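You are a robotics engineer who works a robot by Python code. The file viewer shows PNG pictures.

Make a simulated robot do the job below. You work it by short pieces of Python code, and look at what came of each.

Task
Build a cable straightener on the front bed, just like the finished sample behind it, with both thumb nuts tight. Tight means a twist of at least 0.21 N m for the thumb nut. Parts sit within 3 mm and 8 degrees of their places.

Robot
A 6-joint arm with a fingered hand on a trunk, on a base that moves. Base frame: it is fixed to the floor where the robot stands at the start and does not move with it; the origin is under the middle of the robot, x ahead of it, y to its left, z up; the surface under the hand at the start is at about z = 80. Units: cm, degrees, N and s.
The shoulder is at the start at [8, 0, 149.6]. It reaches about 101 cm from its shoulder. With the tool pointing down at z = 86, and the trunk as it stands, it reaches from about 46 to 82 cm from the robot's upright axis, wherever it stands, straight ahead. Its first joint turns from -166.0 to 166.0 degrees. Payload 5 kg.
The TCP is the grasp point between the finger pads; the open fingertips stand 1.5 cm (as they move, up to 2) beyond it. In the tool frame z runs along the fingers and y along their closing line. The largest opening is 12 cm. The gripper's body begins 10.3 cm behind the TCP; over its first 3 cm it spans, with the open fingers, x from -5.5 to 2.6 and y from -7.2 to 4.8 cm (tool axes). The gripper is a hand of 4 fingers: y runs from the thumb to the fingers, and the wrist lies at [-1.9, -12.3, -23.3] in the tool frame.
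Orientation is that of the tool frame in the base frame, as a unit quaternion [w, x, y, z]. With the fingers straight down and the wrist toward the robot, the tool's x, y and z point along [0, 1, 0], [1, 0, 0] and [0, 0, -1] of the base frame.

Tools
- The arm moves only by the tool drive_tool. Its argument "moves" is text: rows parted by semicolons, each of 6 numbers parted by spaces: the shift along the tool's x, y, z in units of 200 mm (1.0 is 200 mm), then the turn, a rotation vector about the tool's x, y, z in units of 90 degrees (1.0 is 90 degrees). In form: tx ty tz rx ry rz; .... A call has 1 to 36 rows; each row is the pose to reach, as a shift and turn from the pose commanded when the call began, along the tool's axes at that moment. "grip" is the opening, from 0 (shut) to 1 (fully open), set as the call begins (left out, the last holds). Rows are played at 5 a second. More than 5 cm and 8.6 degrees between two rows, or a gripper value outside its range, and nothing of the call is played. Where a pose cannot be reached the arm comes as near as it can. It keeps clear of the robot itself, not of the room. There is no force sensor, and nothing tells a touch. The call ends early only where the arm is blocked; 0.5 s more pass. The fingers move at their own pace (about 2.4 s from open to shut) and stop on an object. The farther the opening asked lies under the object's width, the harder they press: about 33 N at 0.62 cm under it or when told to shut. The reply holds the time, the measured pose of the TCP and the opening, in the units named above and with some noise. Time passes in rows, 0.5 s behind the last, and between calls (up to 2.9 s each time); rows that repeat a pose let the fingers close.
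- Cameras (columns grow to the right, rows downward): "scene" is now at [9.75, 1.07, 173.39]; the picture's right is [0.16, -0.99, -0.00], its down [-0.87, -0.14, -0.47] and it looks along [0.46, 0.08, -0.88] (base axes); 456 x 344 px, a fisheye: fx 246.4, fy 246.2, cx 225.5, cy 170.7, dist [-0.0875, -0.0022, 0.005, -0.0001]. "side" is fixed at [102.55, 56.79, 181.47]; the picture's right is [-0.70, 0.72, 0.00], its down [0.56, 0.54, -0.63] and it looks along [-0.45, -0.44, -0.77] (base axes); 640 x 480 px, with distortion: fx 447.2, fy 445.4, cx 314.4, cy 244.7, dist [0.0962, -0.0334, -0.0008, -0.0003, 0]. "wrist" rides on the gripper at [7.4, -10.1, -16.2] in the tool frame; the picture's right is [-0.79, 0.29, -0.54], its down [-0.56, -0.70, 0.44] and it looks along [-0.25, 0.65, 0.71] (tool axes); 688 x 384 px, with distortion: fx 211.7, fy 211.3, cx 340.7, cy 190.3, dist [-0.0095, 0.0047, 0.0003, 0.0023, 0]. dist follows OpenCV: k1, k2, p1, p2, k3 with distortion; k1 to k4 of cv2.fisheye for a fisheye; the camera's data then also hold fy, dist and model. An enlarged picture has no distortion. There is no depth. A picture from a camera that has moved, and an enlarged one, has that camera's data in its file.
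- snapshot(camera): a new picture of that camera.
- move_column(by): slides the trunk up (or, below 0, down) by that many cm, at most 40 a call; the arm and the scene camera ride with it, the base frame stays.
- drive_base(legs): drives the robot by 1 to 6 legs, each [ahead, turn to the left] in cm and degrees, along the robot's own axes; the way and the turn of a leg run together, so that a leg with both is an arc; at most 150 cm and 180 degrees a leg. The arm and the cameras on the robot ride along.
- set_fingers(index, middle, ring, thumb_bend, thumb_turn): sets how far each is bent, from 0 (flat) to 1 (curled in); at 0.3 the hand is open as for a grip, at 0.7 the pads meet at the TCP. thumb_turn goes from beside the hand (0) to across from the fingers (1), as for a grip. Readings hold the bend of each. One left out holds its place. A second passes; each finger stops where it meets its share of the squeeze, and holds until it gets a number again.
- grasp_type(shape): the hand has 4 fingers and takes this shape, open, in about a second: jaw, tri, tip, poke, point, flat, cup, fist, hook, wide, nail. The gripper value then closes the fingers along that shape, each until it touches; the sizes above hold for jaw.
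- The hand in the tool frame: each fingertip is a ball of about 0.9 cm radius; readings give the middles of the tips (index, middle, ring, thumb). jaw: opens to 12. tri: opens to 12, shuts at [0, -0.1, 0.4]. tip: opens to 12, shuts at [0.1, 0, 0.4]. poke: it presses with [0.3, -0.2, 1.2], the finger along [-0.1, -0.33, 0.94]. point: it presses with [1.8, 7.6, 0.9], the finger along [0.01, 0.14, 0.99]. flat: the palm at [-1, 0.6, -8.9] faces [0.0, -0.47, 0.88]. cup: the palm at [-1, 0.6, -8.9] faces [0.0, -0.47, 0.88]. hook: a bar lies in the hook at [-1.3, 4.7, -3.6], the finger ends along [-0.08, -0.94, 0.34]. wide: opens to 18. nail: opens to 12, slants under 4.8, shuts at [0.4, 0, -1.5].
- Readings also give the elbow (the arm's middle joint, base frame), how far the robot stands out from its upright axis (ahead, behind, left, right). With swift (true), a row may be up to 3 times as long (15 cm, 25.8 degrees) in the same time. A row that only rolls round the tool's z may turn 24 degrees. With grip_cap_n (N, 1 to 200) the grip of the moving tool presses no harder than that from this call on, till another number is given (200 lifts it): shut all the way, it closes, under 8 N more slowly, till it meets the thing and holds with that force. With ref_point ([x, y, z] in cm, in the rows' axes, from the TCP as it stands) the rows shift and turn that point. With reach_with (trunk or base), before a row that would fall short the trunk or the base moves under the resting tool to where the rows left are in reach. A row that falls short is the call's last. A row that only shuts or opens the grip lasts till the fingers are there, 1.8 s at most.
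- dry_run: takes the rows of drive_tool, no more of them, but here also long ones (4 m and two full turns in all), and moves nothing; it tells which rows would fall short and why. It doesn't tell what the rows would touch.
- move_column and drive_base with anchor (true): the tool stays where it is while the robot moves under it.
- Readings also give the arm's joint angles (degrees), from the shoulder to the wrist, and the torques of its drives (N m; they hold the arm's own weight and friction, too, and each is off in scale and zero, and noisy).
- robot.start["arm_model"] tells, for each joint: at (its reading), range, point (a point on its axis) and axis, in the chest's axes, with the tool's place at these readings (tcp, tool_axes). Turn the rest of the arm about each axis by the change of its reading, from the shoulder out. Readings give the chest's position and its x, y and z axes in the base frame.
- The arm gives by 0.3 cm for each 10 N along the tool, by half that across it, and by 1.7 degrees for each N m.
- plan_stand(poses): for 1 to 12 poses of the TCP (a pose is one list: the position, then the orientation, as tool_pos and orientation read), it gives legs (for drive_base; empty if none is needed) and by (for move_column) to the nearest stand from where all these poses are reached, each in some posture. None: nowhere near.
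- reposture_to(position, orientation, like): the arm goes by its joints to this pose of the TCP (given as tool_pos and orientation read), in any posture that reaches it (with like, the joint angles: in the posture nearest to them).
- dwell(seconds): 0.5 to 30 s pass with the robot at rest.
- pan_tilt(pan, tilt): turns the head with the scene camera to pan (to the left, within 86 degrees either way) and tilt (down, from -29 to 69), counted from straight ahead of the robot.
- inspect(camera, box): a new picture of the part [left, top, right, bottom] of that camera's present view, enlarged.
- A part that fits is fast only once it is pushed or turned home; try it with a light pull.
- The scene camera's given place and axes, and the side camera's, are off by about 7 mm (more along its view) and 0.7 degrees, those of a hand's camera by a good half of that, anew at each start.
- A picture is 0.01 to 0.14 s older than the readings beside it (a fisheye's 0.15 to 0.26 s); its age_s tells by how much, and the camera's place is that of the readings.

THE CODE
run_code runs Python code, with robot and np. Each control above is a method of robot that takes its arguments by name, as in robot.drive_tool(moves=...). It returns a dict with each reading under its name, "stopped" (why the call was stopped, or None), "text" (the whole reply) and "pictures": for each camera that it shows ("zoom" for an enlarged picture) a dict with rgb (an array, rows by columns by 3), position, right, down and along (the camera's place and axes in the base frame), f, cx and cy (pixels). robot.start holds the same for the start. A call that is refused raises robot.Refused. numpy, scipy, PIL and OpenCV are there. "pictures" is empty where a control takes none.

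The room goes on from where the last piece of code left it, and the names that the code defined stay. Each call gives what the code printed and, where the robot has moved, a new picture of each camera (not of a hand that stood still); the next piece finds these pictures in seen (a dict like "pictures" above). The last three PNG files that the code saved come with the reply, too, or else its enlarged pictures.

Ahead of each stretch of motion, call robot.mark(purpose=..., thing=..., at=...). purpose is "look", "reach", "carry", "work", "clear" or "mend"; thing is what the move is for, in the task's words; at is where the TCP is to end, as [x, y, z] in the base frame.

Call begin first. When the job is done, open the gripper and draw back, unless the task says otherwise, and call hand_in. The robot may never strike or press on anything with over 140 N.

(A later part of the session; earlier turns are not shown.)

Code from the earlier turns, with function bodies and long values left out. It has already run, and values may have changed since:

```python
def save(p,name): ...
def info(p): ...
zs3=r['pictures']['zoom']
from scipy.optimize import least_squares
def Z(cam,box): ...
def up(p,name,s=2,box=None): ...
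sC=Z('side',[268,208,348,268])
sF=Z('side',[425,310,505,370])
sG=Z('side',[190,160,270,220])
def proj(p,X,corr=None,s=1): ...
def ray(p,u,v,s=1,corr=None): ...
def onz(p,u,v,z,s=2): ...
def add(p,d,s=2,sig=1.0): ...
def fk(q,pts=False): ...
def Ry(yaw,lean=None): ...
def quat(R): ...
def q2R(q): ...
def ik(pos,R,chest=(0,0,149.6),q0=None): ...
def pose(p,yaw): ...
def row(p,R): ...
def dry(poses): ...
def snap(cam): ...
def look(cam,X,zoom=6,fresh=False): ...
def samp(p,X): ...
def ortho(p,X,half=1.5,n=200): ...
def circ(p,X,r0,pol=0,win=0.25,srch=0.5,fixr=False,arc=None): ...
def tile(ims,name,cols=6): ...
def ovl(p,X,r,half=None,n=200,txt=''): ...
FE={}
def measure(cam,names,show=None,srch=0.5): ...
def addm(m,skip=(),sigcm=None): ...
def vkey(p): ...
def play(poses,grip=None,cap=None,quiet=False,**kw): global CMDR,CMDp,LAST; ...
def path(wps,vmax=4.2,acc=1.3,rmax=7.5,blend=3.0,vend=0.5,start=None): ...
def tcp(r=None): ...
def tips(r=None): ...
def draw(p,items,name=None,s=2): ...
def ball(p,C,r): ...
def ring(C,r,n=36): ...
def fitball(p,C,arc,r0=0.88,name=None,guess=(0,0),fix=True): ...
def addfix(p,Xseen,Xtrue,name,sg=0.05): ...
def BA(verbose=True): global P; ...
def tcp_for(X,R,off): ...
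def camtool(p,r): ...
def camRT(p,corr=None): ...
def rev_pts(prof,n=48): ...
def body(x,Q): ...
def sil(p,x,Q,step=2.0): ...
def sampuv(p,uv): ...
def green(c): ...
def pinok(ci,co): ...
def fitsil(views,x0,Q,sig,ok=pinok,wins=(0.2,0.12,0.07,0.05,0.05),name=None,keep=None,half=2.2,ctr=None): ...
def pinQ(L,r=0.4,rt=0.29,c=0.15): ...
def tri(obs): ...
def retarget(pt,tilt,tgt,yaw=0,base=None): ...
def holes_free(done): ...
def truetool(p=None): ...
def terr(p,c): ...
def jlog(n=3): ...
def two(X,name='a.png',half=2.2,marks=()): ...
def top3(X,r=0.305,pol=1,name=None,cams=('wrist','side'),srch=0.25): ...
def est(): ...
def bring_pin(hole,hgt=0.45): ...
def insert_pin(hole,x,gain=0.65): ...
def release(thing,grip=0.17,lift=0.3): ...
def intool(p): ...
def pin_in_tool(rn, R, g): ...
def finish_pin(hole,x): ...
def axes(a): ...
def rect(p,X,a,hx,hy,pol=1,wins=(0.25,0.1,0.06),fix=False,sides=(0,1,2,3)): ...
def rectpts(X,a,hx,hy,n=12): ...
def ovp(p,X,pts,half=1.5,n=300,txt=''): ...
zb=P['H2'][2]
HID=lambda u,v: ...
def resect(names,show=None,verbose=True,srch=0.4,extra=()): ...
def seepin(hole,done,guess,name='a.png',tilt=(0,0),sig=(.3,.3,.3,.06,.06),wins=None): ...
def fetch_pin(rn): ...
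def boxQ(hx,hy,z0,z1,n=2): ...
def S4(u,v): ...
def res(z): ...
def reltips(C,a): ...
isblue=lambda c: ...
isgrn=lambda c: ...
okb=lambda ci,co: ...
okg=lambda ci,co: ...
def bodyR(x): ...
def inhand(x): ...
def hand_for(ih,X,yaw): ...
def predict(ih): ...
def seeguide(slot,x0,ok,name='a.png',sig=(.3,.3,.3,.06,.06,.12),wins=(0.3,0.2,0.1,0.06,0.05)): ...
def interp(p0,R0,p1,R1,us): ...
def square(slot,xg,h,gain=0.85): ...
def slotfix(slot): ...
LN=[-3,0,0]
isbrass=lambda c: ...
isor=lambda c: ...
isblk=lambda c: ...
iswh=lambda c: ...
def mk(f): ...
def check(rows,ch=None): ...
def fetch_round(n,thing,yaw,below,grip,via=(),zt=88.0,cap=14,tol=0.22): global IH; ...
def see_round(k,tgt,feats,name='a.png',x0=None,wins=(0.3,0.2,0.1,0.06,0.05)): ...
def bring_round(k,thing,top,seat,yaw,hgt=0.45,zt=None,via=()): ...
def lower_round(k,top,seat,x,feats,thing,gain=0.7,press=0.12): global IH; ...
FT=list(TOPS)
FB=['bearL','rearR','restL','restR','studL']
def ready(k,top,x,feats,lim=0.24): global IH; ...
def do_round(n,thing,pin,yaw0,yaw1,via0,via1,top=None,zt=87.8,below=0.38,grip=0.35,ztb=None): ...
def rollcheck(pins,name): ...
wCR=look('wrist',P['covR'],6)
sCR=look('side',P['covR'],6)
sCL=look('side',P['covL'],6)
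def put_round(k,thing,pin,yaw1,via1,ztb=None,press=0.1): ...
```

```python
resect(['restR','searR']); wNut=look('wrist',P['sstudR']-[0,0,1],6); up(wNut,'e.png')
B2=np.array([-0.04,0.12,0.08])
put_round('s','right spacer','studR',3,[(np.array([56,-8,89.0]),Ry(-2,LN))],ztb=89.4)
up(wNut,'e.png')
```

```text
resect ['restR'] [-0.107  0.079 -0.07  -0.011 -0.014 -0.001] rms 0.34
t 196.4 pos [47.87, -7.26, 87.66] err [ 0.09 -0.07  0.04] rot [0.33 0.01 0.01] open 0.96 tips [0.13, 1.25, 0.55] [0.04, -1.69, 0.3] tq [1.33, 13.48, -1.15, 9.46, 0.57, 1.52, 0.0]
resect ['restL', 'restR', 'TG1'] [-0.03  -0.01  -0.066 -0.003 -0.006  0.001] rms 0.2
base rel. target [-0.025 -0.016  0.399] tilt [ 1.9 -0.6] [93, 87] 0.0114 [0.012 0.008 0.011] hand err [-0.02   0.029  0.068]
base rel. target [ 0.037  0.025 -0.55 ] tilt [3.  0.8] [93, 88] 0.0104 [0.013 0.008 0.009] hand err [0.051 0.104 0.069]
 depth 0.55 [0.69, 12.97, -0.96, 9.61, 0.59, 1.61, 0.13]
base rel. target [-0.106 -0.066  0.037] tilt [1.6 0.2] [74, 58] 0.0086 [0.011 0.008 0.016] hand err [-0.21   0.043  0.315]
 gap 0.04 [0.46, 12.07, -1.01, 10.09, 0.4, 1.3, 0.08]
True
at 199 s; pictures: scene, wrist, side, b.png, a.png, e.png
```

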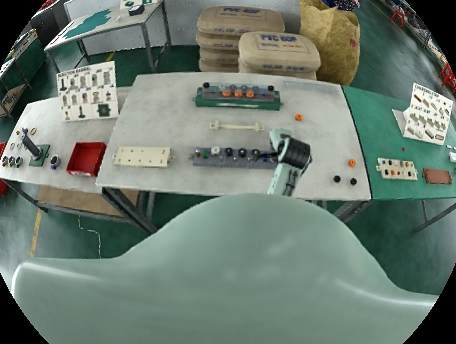

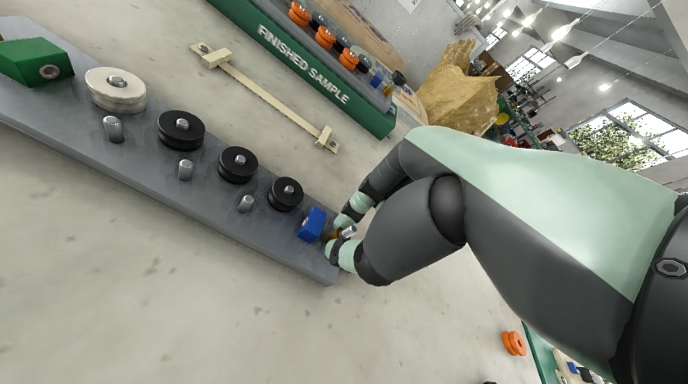

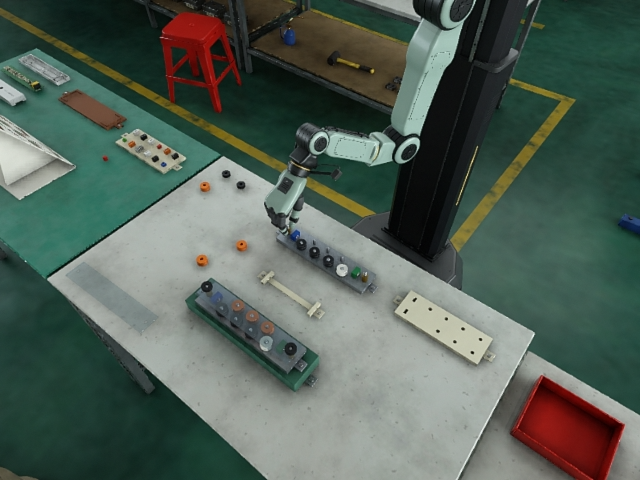

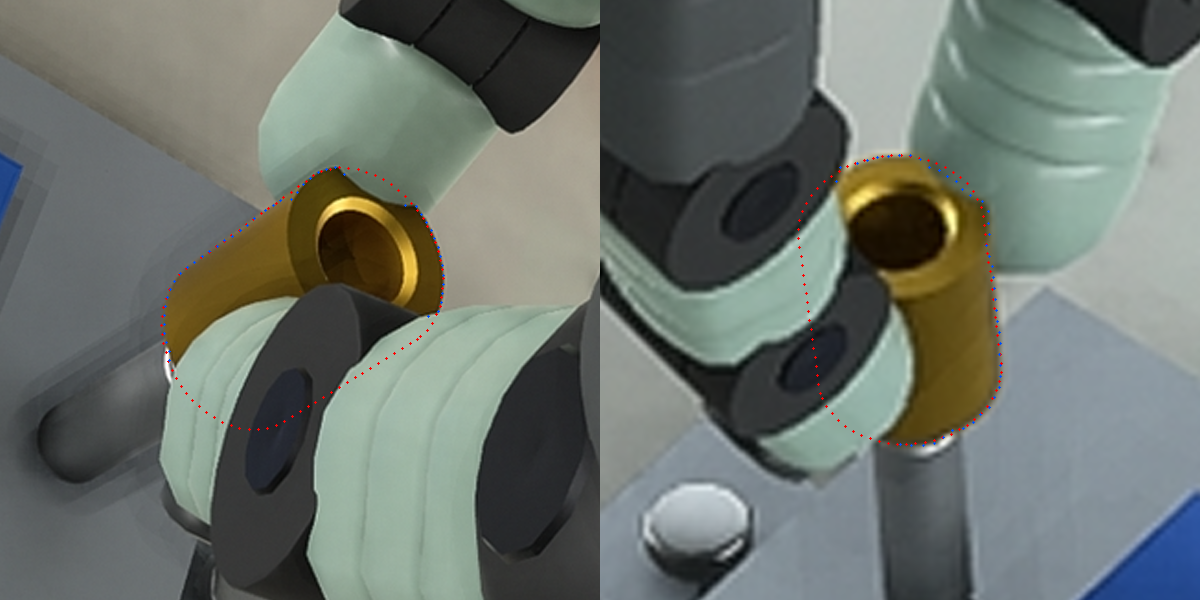

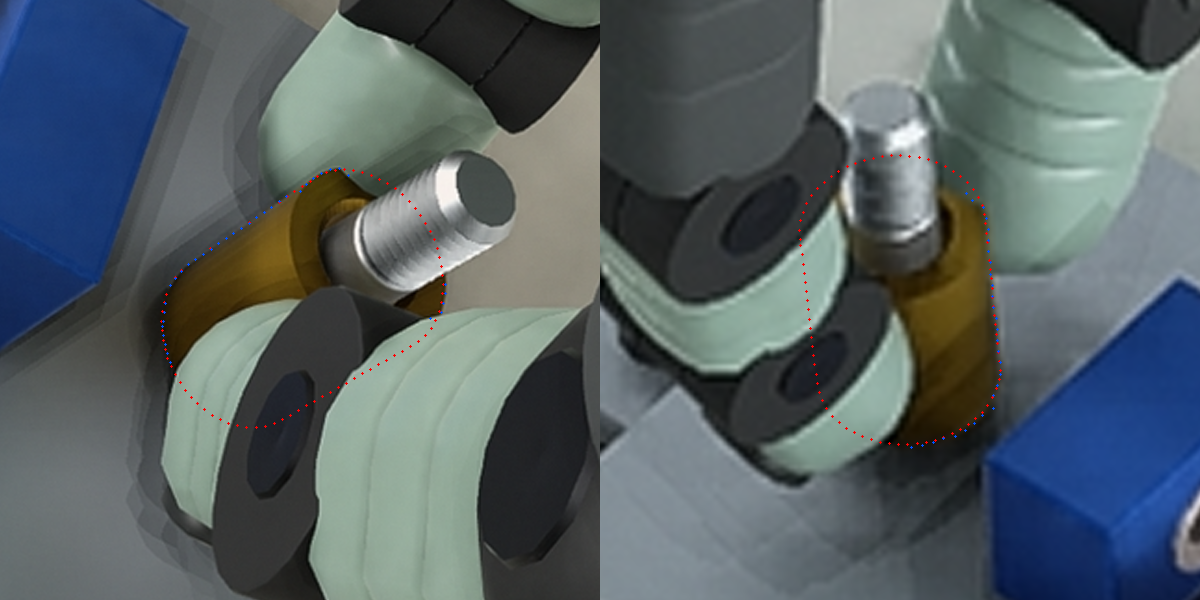

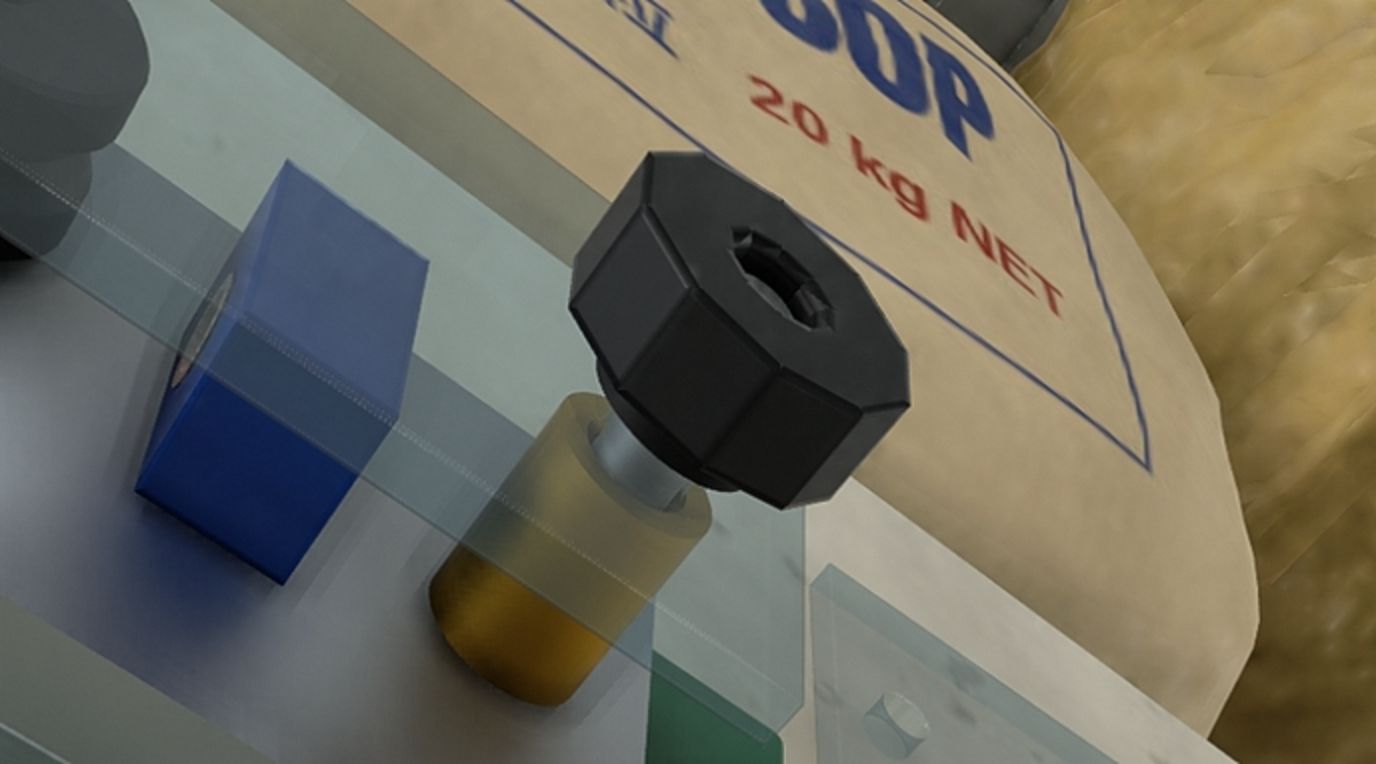

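```python
release('right spacer',grip=0.35,lift=0.2)
fetch_round('O2','orange roller',-5,0.33,0.35,zt=88.3,via=[])
def addrollers(pins):
    snap('side')
    for n in pins:
        X=P[n]+[0,0,1.55]; Y,r,e=circ(look('side',X),X,1.48,0,srch=0.15)
        if e<0.013 and abs(r-1.49)<0.02:
            P['R'+n]=Y; FE['R'+n]=(1.485,0)
            if 'R'+n not in FT: FT.append('R'+n)
        print(n,np.round(Y-X,2)[:2],round(r,3),round(e,3))
addrollers(['H1','H2','H3','H4'])
put_round('O','orange roller','TG1',5.5,[(np.array([52,-1,87.8]),Ry(0,LN))],press=0.0)
```

```text
O2 seen off [-0.03 -0.09 -0.  ] 1.485 0.005 hand off [ 0.01  0.07 -0.04] open 4.22
t 203.6 pos [59.6, -13.79, 81.62] err [-0.17  0.12  0.01] rot [-0.2   0.09  0.21] open 2.69 tips [0.15, 1.99, 0.37] [-0.02, -2.36, 0.3] tq [0.5, 18.33, -0.68, 9.73, 0.44, 1.67, 0.14]
in hand [ 0.05 -0.03  1.64] [-0.3 -0.1] [181] 0.0034
H1 [ 0.07 -0.01] 1.495 0.006
H2 [-0.06  0.01] 1.491 0.007
H3 [-0.03 -0.04] 1.49 0.005
H4 [-0.05  0.01] 1.495 0.013
t 206.7 pos [44.34, 10.78, 85.54] err [-0.07  0.08  0.03] rot [ 0.26  0.01 -0.14] open 2.54 tips [0.15, 1.96, 0.49] [-0.06, -2.22, 0.32] tq [0.78, 10.35, -1.48, 9.96, -0.1, 1.78, 0.16]
resect ['bearL', 'rearR', 'restL', 'studL', 'RH1'] [ 0.029 -0.019 -0.062  0.039  0.018 -0.016] rms 0.75
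base rel. target [ 0.091 -0.036  0.498] tilt [ 0.4 -0.7] [166, 117] 0.004 [0.009 0.007 0.006] hand err [0.01  0.046 0.072]
base rel. target [-0.095 -0.001 -0.498] tilt [ 0.2 -0.6] [167, 114] 0.0056 [0.009 0.007 0.006] hand err [-0.122  0.056  0.181]
 depth 0.5 [1.71, 10.19, -1.39, 9.82, 0.05, 1.6, 0.14]
base rel. target [-0.001 -0.074  0.03 ] tilt [-0.2 -0.7] [142, 102] 0.0054 [0.01  0.007 0.008] hand err [-0.032 -0.032  0.208]
 gap 0.03 [1.35, 9.42, -0.16, 9.81, -0.24, 1.56, 0.19]
True
at 209 s; pictures: scene, wrist, side, c.png, b.png, a.png
```

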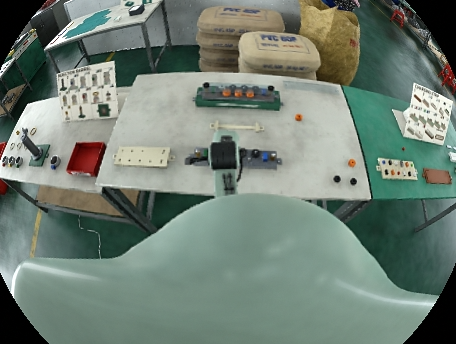

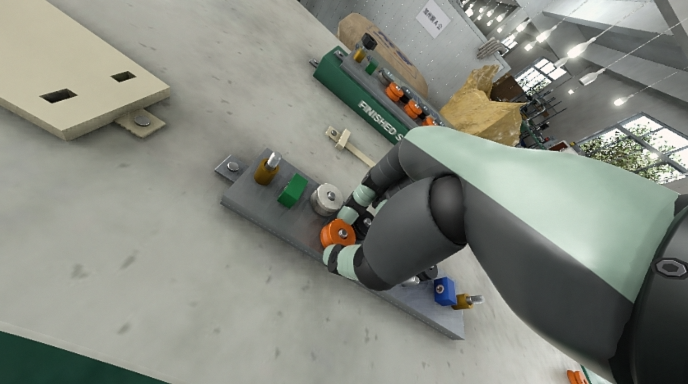

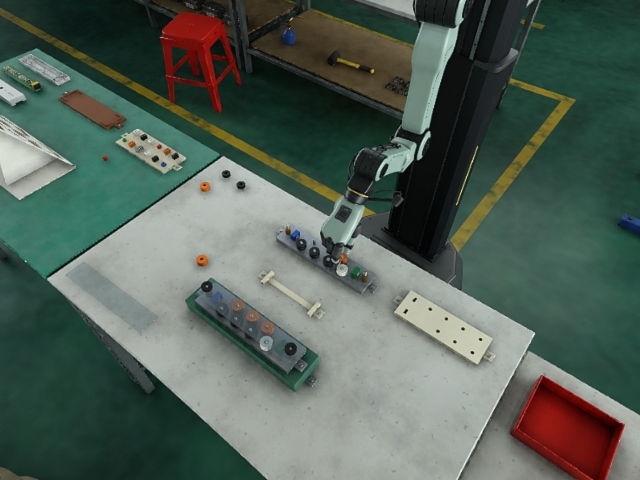

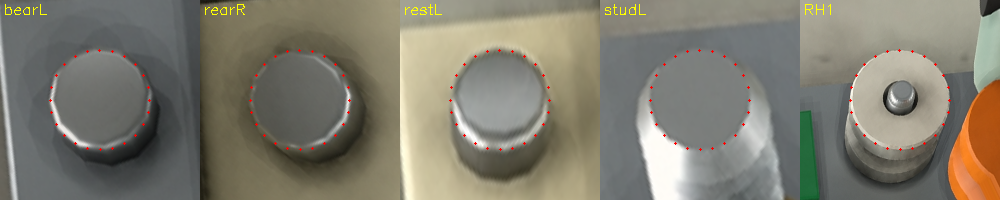

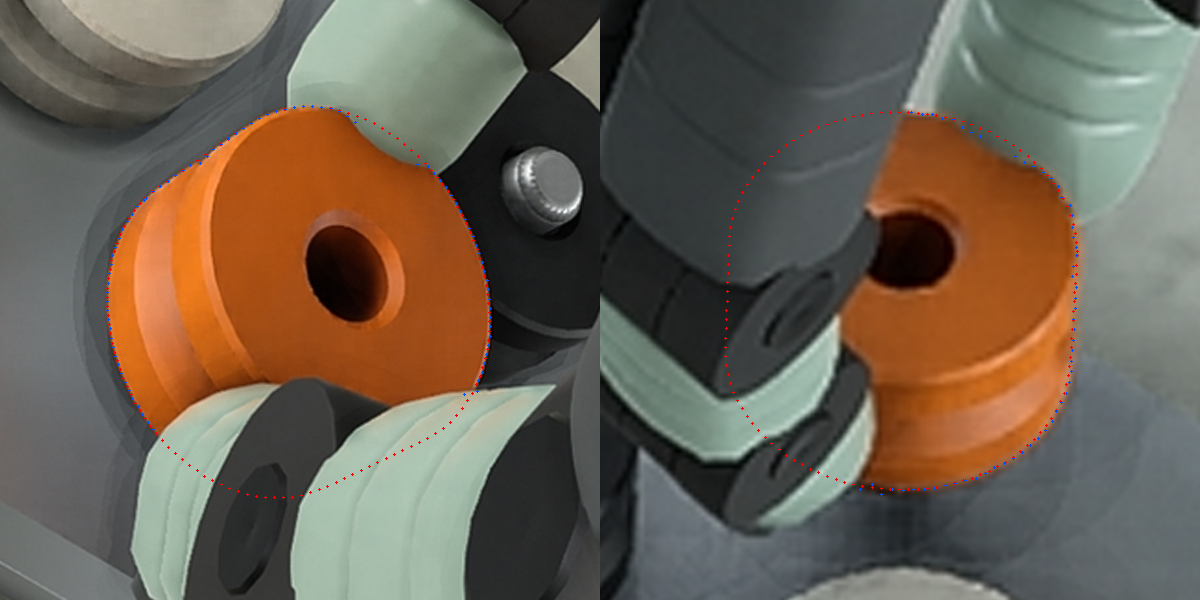

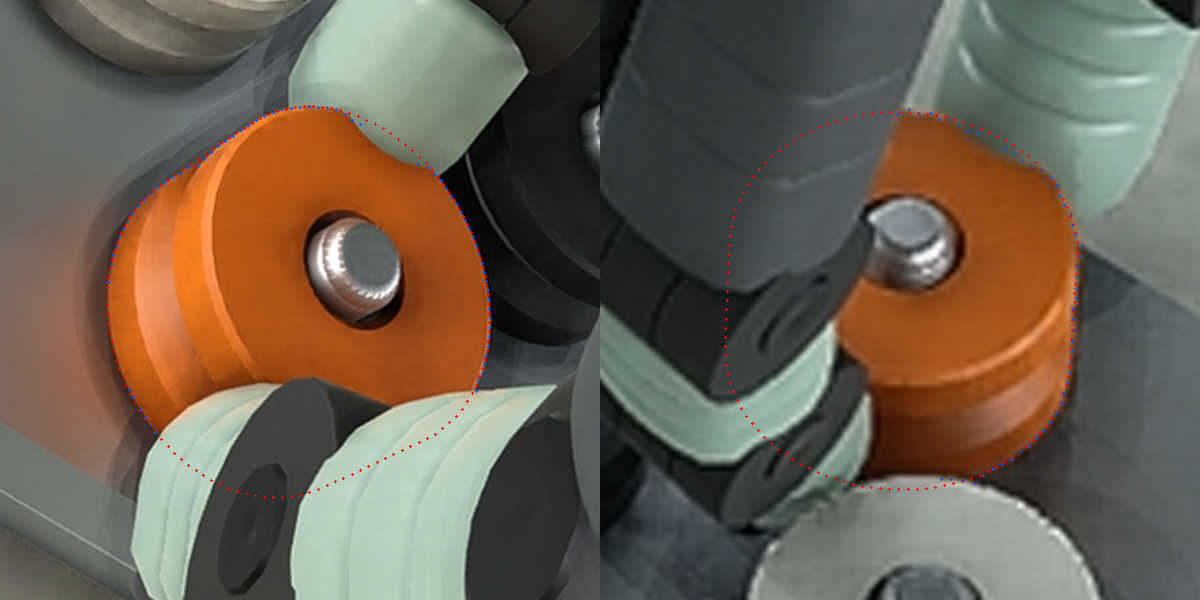

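```python
release('orange roller',grip=0.3,lift=0.3)
fetch_round('O3','orange roller',-20,0.33,0.35,zt=88.6,via=[(np.array([47.5,-10,88.6]),Ry(-5,LN))])
addrollers(['H1','H2','H3','H4','G1'])
put_round('O','orange roller','TG2',5.5,[(np.array([47.5,-10,88.4]),Ry(-3,LN))],press=0.0,ztb=88.0)
```

```text
O3 seen off [-0.03  0.    0.  ] 1.477 0.001 hand off [ 0.08 -0.09 -0.08] open 4.25
t 215.3 pos [51.89, -40.56, 81.78] err [-0.11  0.27  0.17] rot [ 0.2   0.   -0.04] open 2.68 tips [0.28, 1.95, 0.43] [-0.07, -2.35, 0.32] tq [1.23, 21.7, -0.89, 10.87, 0.57, 1.59, 0.21]
in hand [-0.03 -0.06  1.83] [-1.8  1. ] [172] 0.0026
H1 [ 0.07 -0.01] 1.497 0.005
H2 [-0.02 -0.01] 1.493 0.007
H3 [-0.03 -0.04] 1.493 0.005
H4 [-0.05  0.01] 1.495 0.007
G1 [-0.01 -0.  ] 1.491 0.006
t 219.3 pos [44.87, 6.16, 85.72] err [-0.01  0.15  0.03] rot [0.18 0.09 0.02] open 2.52 tips [0.22, 1.88, 0.37] [0.0, -2.29, 0.37] tq [1.23, 10.15, -0.27, 10.48, 0.3, 1.71, 0.11]
resect ['bearL', 'rearR', 'restL', 'studL', 'RH1', 'RH2', 'RG1'] [-0.054 -0.008  0.086  0.018 -0.009 -0.072] rms 0.83
base rel. target [-0.018 -0.026  0.538] tilt [-1.5 -0.4] [160, 116] 0.0042 [0.008 0.006 0.006] hand err [-0.042  0.083  0.056]
base rel. target [ 0.025  0.095 -0.372] tilt [-1.4 -0.5] [159, 117] 0.0045 [0.008 0.007 0.006] hand err [-0.021  0.137  0.284]
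 depth 0.37 [0.58, 10.12, -0.85, 10.71, 0.17, 1.69, 0.18]
base rel. target [0.007 0.033 0.04 ] tilt [-0.7  0.1] [159, 79] 0.0043 [0.009 0.008 0.007] hand err [-0.001  0.075  0.153]
 gap 0.04 [0.72, 9.41, -1.34, 9.69, 0.24, 1.53, 0.13]
True
at 221 s; pictures: scene, wrist, side, c.png, b.png, a.png
```

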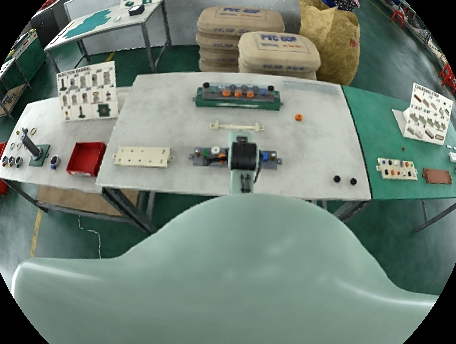

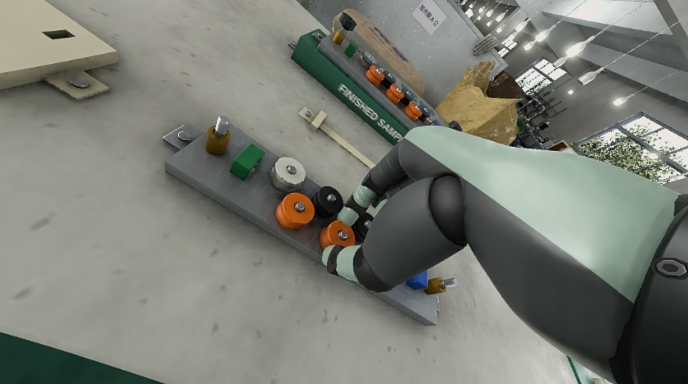

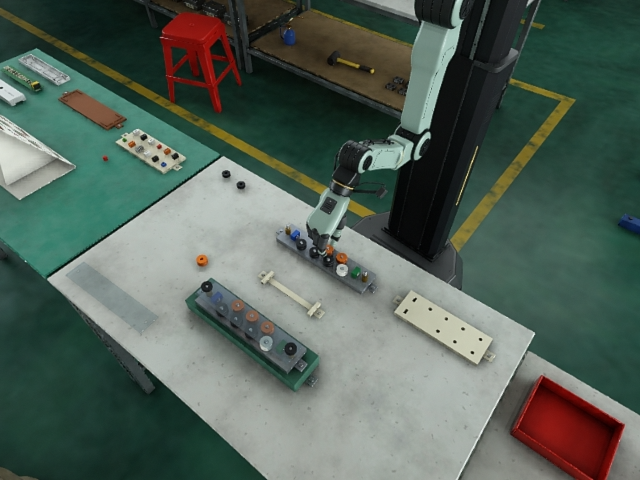

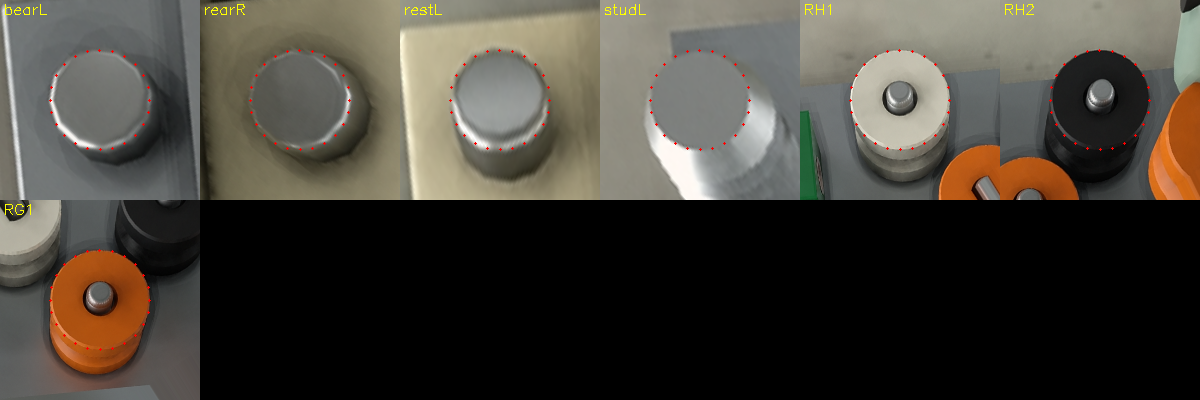

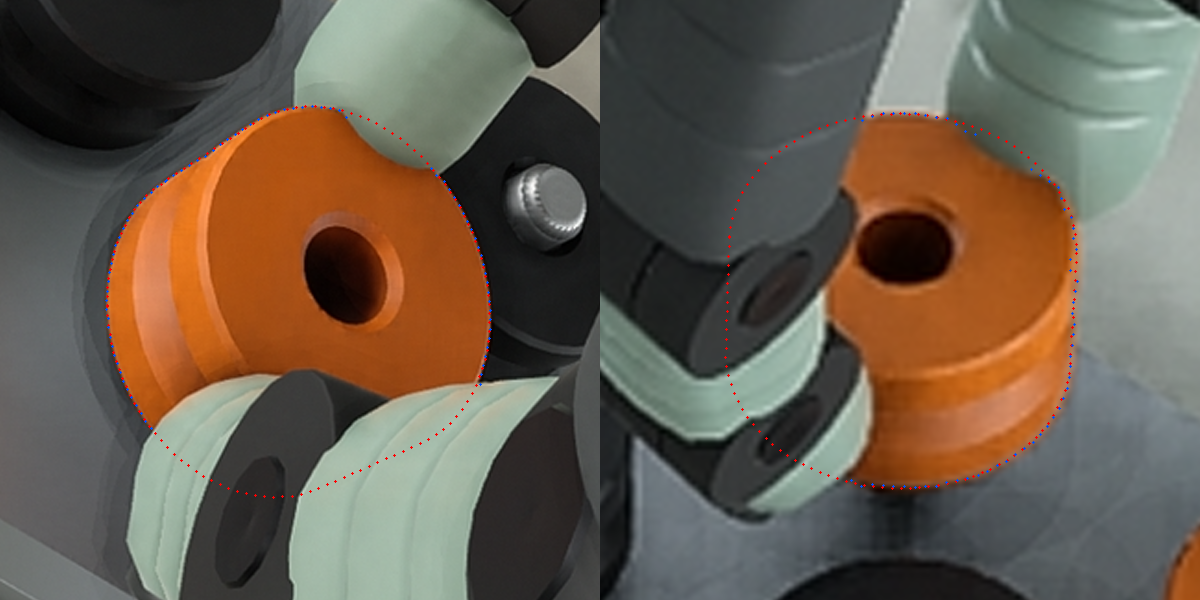

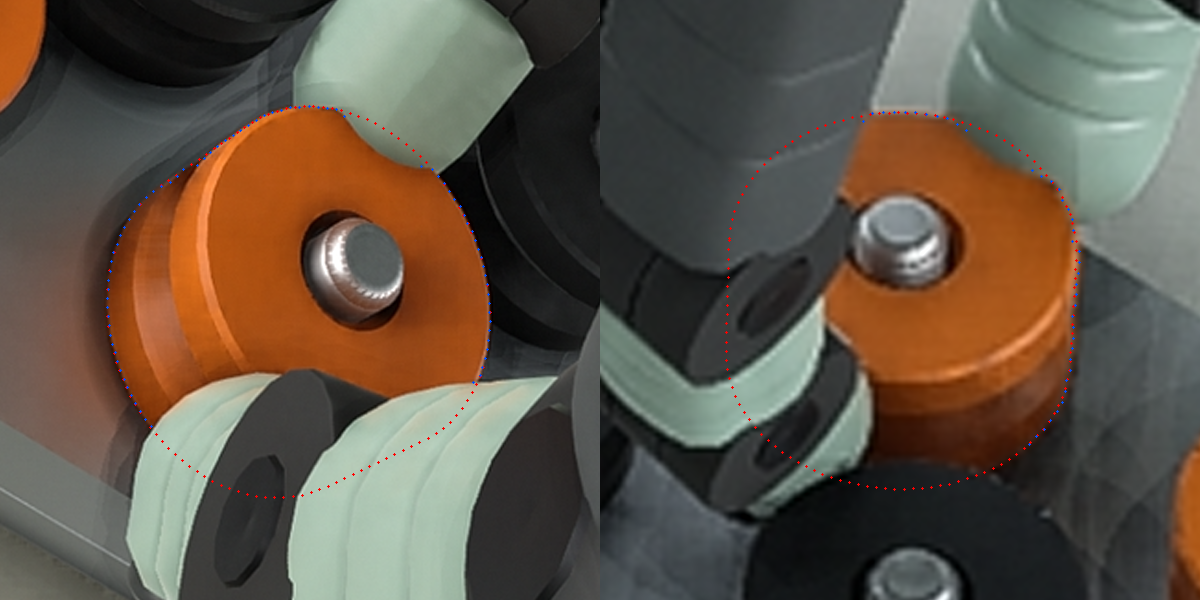

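```python
release('orange roller',grip=0.3,lift=0.3)
fetch_round('O1','orange roller',-10,0.33,0.35,zt=88.2,via=[(np.array([57,-6,88.0]),Ry(-2,LN))])
addrollers(['H1','H2','H3','H4','G1','G2'])
resect(['pearR','searR','restR'])
wCL=look('wrist',P['covL'],6); 
put_round('O','orange roller','TG3',5.5,[(np.array([55,-5,88.0]),Ry(0,LN))],press=0.0,ztb=87.9)
up(wCL,'e.png')
```

```text
O1 seen off [ 0.02 -0.18 -0.01] 1.47 0.004 hand off [0.09 0.12 0.08] open 4.27
t 227.4 pos [70.89, -17.69, 81.62] err [0.11 0.13 0.01] rot [-0.06  0.08  0.18] open 2.58 tips [0.14, 1.92, 0.47] [-0.07, -2.37, 0.32] tq [0.93, 25.99, -0.97, 11.55, 0.39, 1.56, 0.28]
in hand [-0.06 -0.02  1.7 ] [-1.4  1.3] [178] 0.0028
H1 [ 0.07 -0.01] 1.496 0.006
H2 [-0.03  0.  ] 1.487 0.012
H3 [-0.03 -0.04] 1.49 0.005
H4 [-0.05  0.01] 1.494 0.011
G1 [-0.01 -0.  ] 1.494 0.009
G2 [-0.06  0.01] 1.494 0.009
resect ['pearR'] [-0.02   0.117  0.014 -0.017 -0.003 -0.005] rms 0.2
t 230.8 pos [45.3, 1.57, 85.71] err [-0.01  0.3   0.14] rot [-0.14 -0.09 -0.15] open 2.5 tips [0.14, 1.92, 0.47] [0.11, -2.27, 0.31] tq [0.78, 11.8, -0.88, 9.86, 0.31, 1.55, 0.21]
resect ['bearL', 'rearR', 'restL', 'studL', 'RH1', 'RH2', 'RG1', 'RG2'] [-0.015 -0.008 -0.022  0.021  0.022  0.023] rms 0.85
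base rel. target [-0.024  0.296  0.577] tilt [-0.5 -1. ] [170, 133] 0.0061 [0.008 0.007 0.006] hand err [0.077 0.252 0.065]
resect ['bearL', 'restL', 'studL', 'RH1', 'RH2', 'RG1', 'RG2'] [-0.155 -0.03   0.01   0.066  0.011 -0.077] rms 0.83
base rel. target [-0.101  0.07   0.295] tilt [-0.4  0.1] [170, 129] 0.0057 [0.008 0.007 0.006] hand err [-0.031  0.246  0.119]
base rel. target [ 0.063 -0.076 -0.563] tilt [-0.  -0.1] [169, 127] 0.0042 [0.008 0.007 0.006] hand err [0.064 0.154 0.157]
 depth 0.56 [1.33, 10.19, -1.12, 9.96, 0.37, 1.6, 0.1]
base rel. target [ 0.007 -0.058  0.018] tilt [0.8 0.3] [172, 97] 0.0057 [0.009 0.008 0.008] hand err [0.02  0.153 0.146]
 gap 0.02 [1.6, 9.95, -0.99, 9.67, 0.06, 1.49, 0.11]
True
at 234 s; pictures: scene, wrist, side, b.png, a.png, e.png
```

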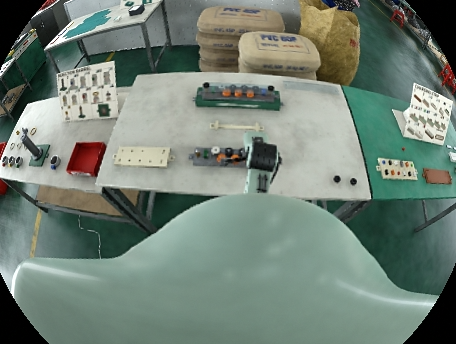

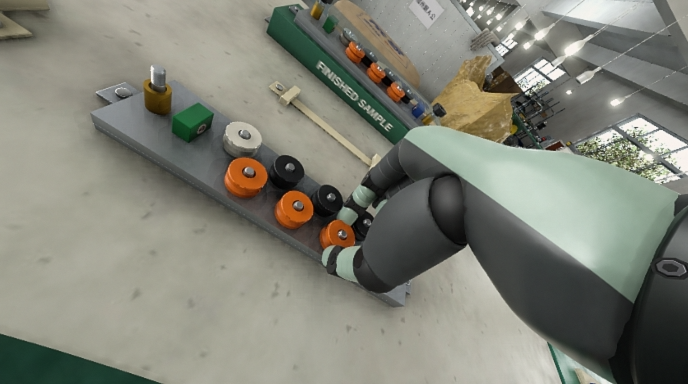

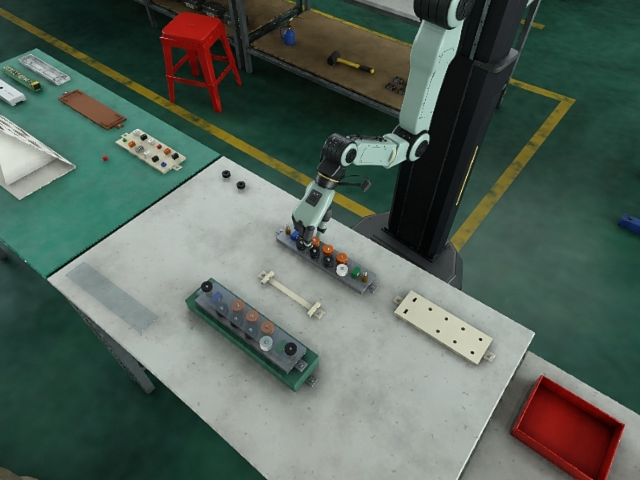

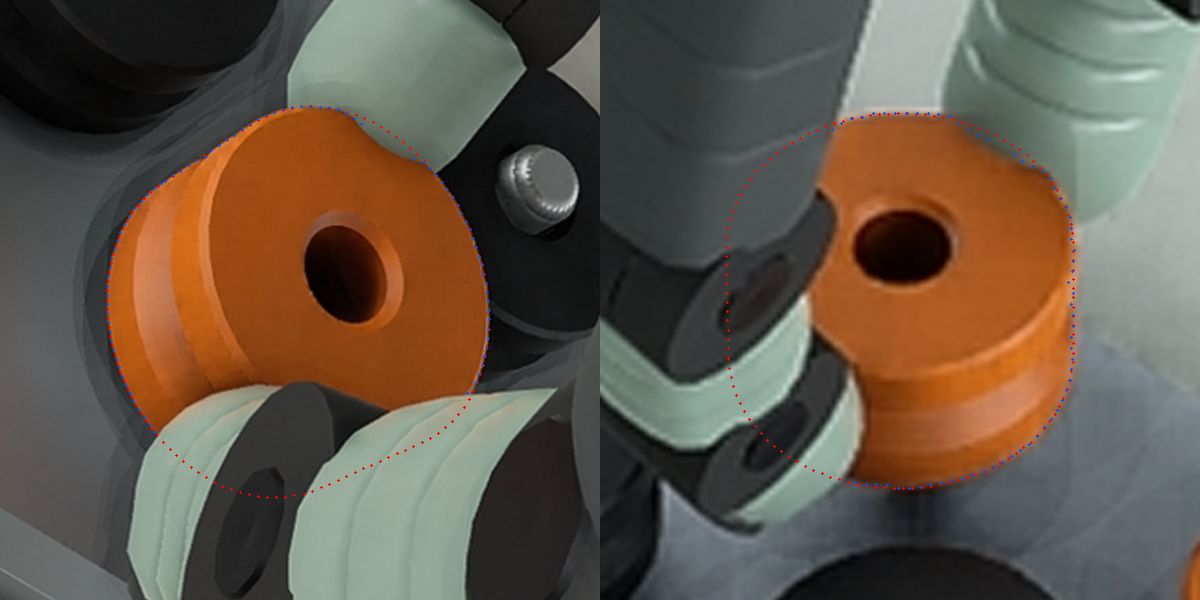

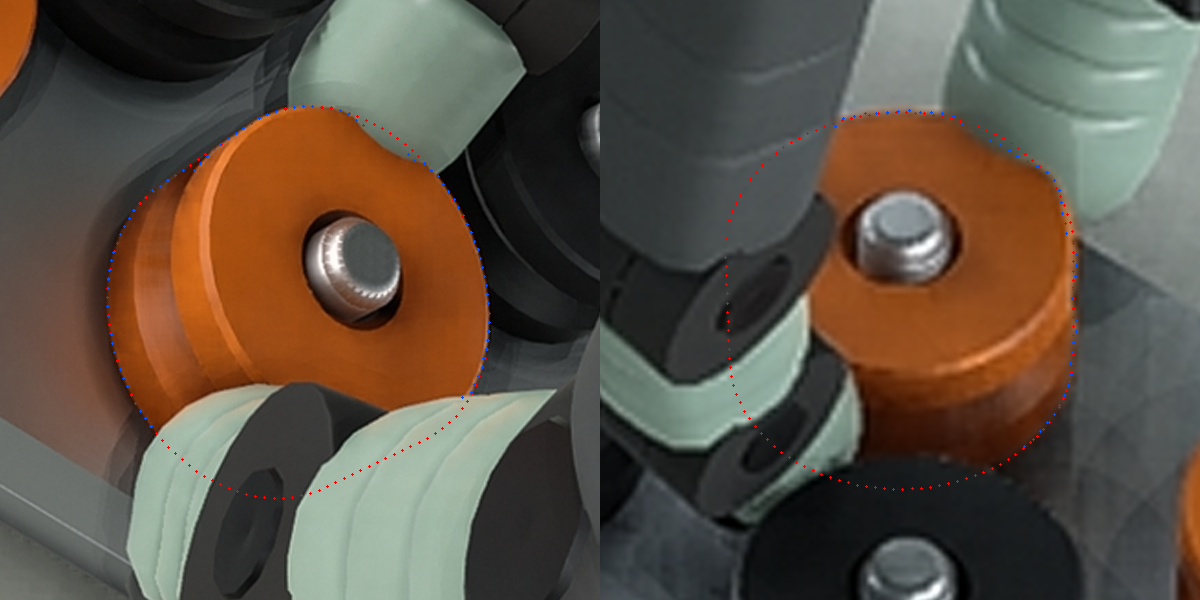

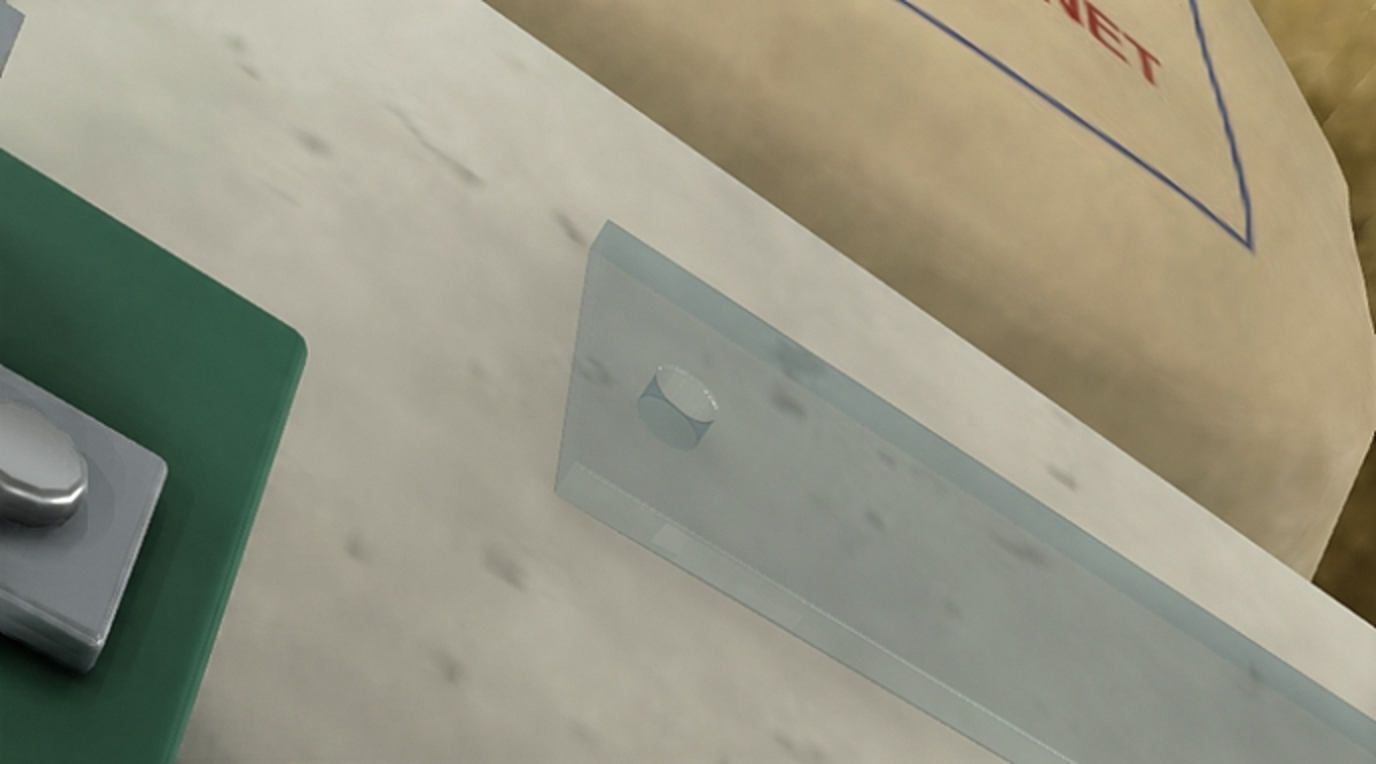

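```python
CO=[(sCR,[(-1,-1,1,0,(680,378)),(1,-1,1,0,(471,538)),(0,-1,1,1,(613,486)),(0,-1,0,1,(619,498))]),
    (sCL,[(-1,1,1,0,(766,427)),(1,1,1,0,(560,617)),(-1,1,0,0,(773,437)),(1,1,0,0,(568,629)),(0,1,1,1,(621,486)),(0,1,0,1,(626,499))]),
    (wCR,[(1,-1,1,0,(776,332)),(-1,-1,1,0,(842,584)),(-1,-1,0,0,(823,613)),(0,-1,1,1,(720,410)),(0,-1,0,1,(705,439))]),
    (wCL,[(1,1,1,0,(609,219)),(1,1,0,0,(591,246)),(-1,1,1,0,(577,461)),(-1,1,0,0,(555,490)),(0,1,1,1,(686,393)),(0,1,0,1,(670,422))])]
def res(z):
    ex,ey=axes(z[3]); r=list(z[8:]/0.08)
    for i,(p,L) in enumerate(CO):
        for sx,sy,t,h,uv in L:
            X=z[:3]+sx*z[4]*ex+sy*(z[7] if h else z[5])*ey+[0,0,t*z[6]]+(z[8+3*(i-2):11+3*(i-2)] if i>1 else 0)
            r+=list((proj(p,X,s=2)-uv)/2/0.7)
    return np.array(r)
s=least_squares(res,[93.5,-25.6,80.05,0.13,3,14.8,.5,13.4]+[0]*6); CV=s.x; print(np.round(CV,3),np.degrees(CV[3]),np.abs(s.fun).max())
# table edges, and the robot's base against the table
f=snap('side'); ims=[]
e1=onz(sCR,272,578,80.05); e2=onz(zs3,345,-8,80.05,1); print('far right corner',e1)
print('front edge',onz(sC,740,0,80.05),onz(sF,1280,100,80.05),'right edge',onz(sG,0,322,80.05))
for bx,cz in [(-9,132.6),(6,132.6),(8,132.6),(10,132.6),(12,132.6),(14,132.6),(8,125),(10,125),(12,125)]:
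    q,e,el=ik([CV[0],CV[1],80.5],Ry(np.degrees(CV[3])),[bx,0,cz]); q2,e2,_=ik([CV[0],CV[1],90],Ry(np.degrees(CV[3])),[bx,0,cz]); print(bx,cz,np.round(q),round(e,2),np.round(el),round(e2,2))
cb=robot.inspect(camera='side',box=[340,150,520,330])['pictures']['zoom']; up(cb,'a.png',1.5)
```

```text
[ 9.3729e+01 -2.5919e+01  7.9944e+01  1.3100e-01  2.7850e+00  1.4811e+01
  4.6900e-01  1.3421e+01 -2.1000e-02 -1.0000e-01  2.1000e-02  4.3000e-02
  9.7000e-02 -5.0000e-03] 7.505546459439525 1.5601492743914087
far right corner [102.05996354 -42.80353403  80.05      ]
front edge [34.06886965 -9.4770809  80.05      ] [28.17386376 51.76646307 80.05      ] right edge [ 53.05175155 -47.57738072  80.05      ]
-9 132.6 [ 19.  67.   0.  10.  15. -40. -31.] 16.7 [ 34. -12. 116.] 14.09
6 132.6 [ 23.  64.   0.  10.  24. -43. -42.] 4.42 [ 47. -14. 114.] 1.57
8 132.6 [ 24.  64.   0.  10.  25. -43. -45.] 2.8 [ 49. -15. 114.] 0.0
10 132.6 [ 25.  63.   0.  10.  27. -44. -47.] 1.18 [ 51. -15. 113.] 0.0
12 132.6 [ 25.  54.   0.  29.  24. -53. -42.] 0.0 [ 52. -15. 112.] 0.0
14 132.6 [ 26.  48.   0.  42.  23. -59. -40.] 0.0 [ 51. -14. 108.] 0.0
8 125 [ 24.  68.   0.  12.  24. -50. -42.] 0.04 [ 52. -16. 113.] 0.0
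10 125 [ 25.  57.   0.  36.  21. -62. -37.] 0.0 [ 51. -15. 106.] 0.0
12 125 [ 25.  52.   0.  47.  21. -67. -36.] 0.0 [ 51. -15. 103.] 0.0
at 234 s; pictures: a.png
```

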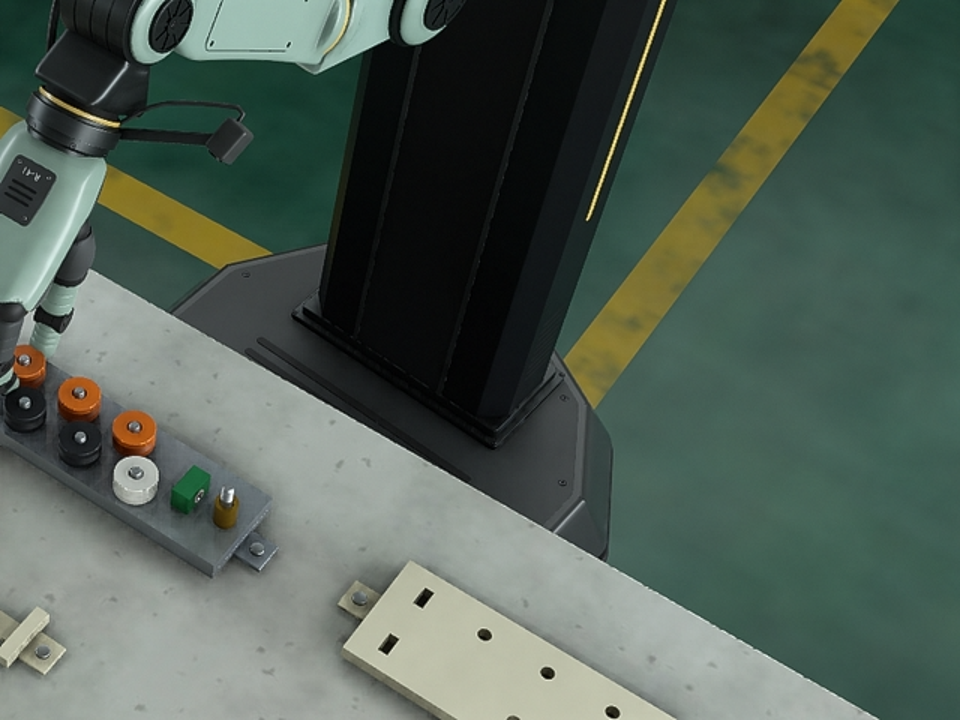

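```python
u1=Z('scene',[70,170,200,270]); up(u1,'a.png',2)
u2=Z('scene',[280,170,410,270]); up(u2,'b.png',2)
u3=Z('wrist',[0,290,200,384]); up(u3,'c.png',1.5)
r=robot.plan_stand(poses=[pose([CV[0],CV[1],80.5],7.5),pose([CV[0],CV[1],90],7.5)]); print(r['text'])
```

```text
legs: [[0.0, -14.0], [30.92, 0.0], [0.0, 14.0]]
by: -10.0
at 234 s; pictures: scene, wrist, side, a.png, b.png, c.png
```

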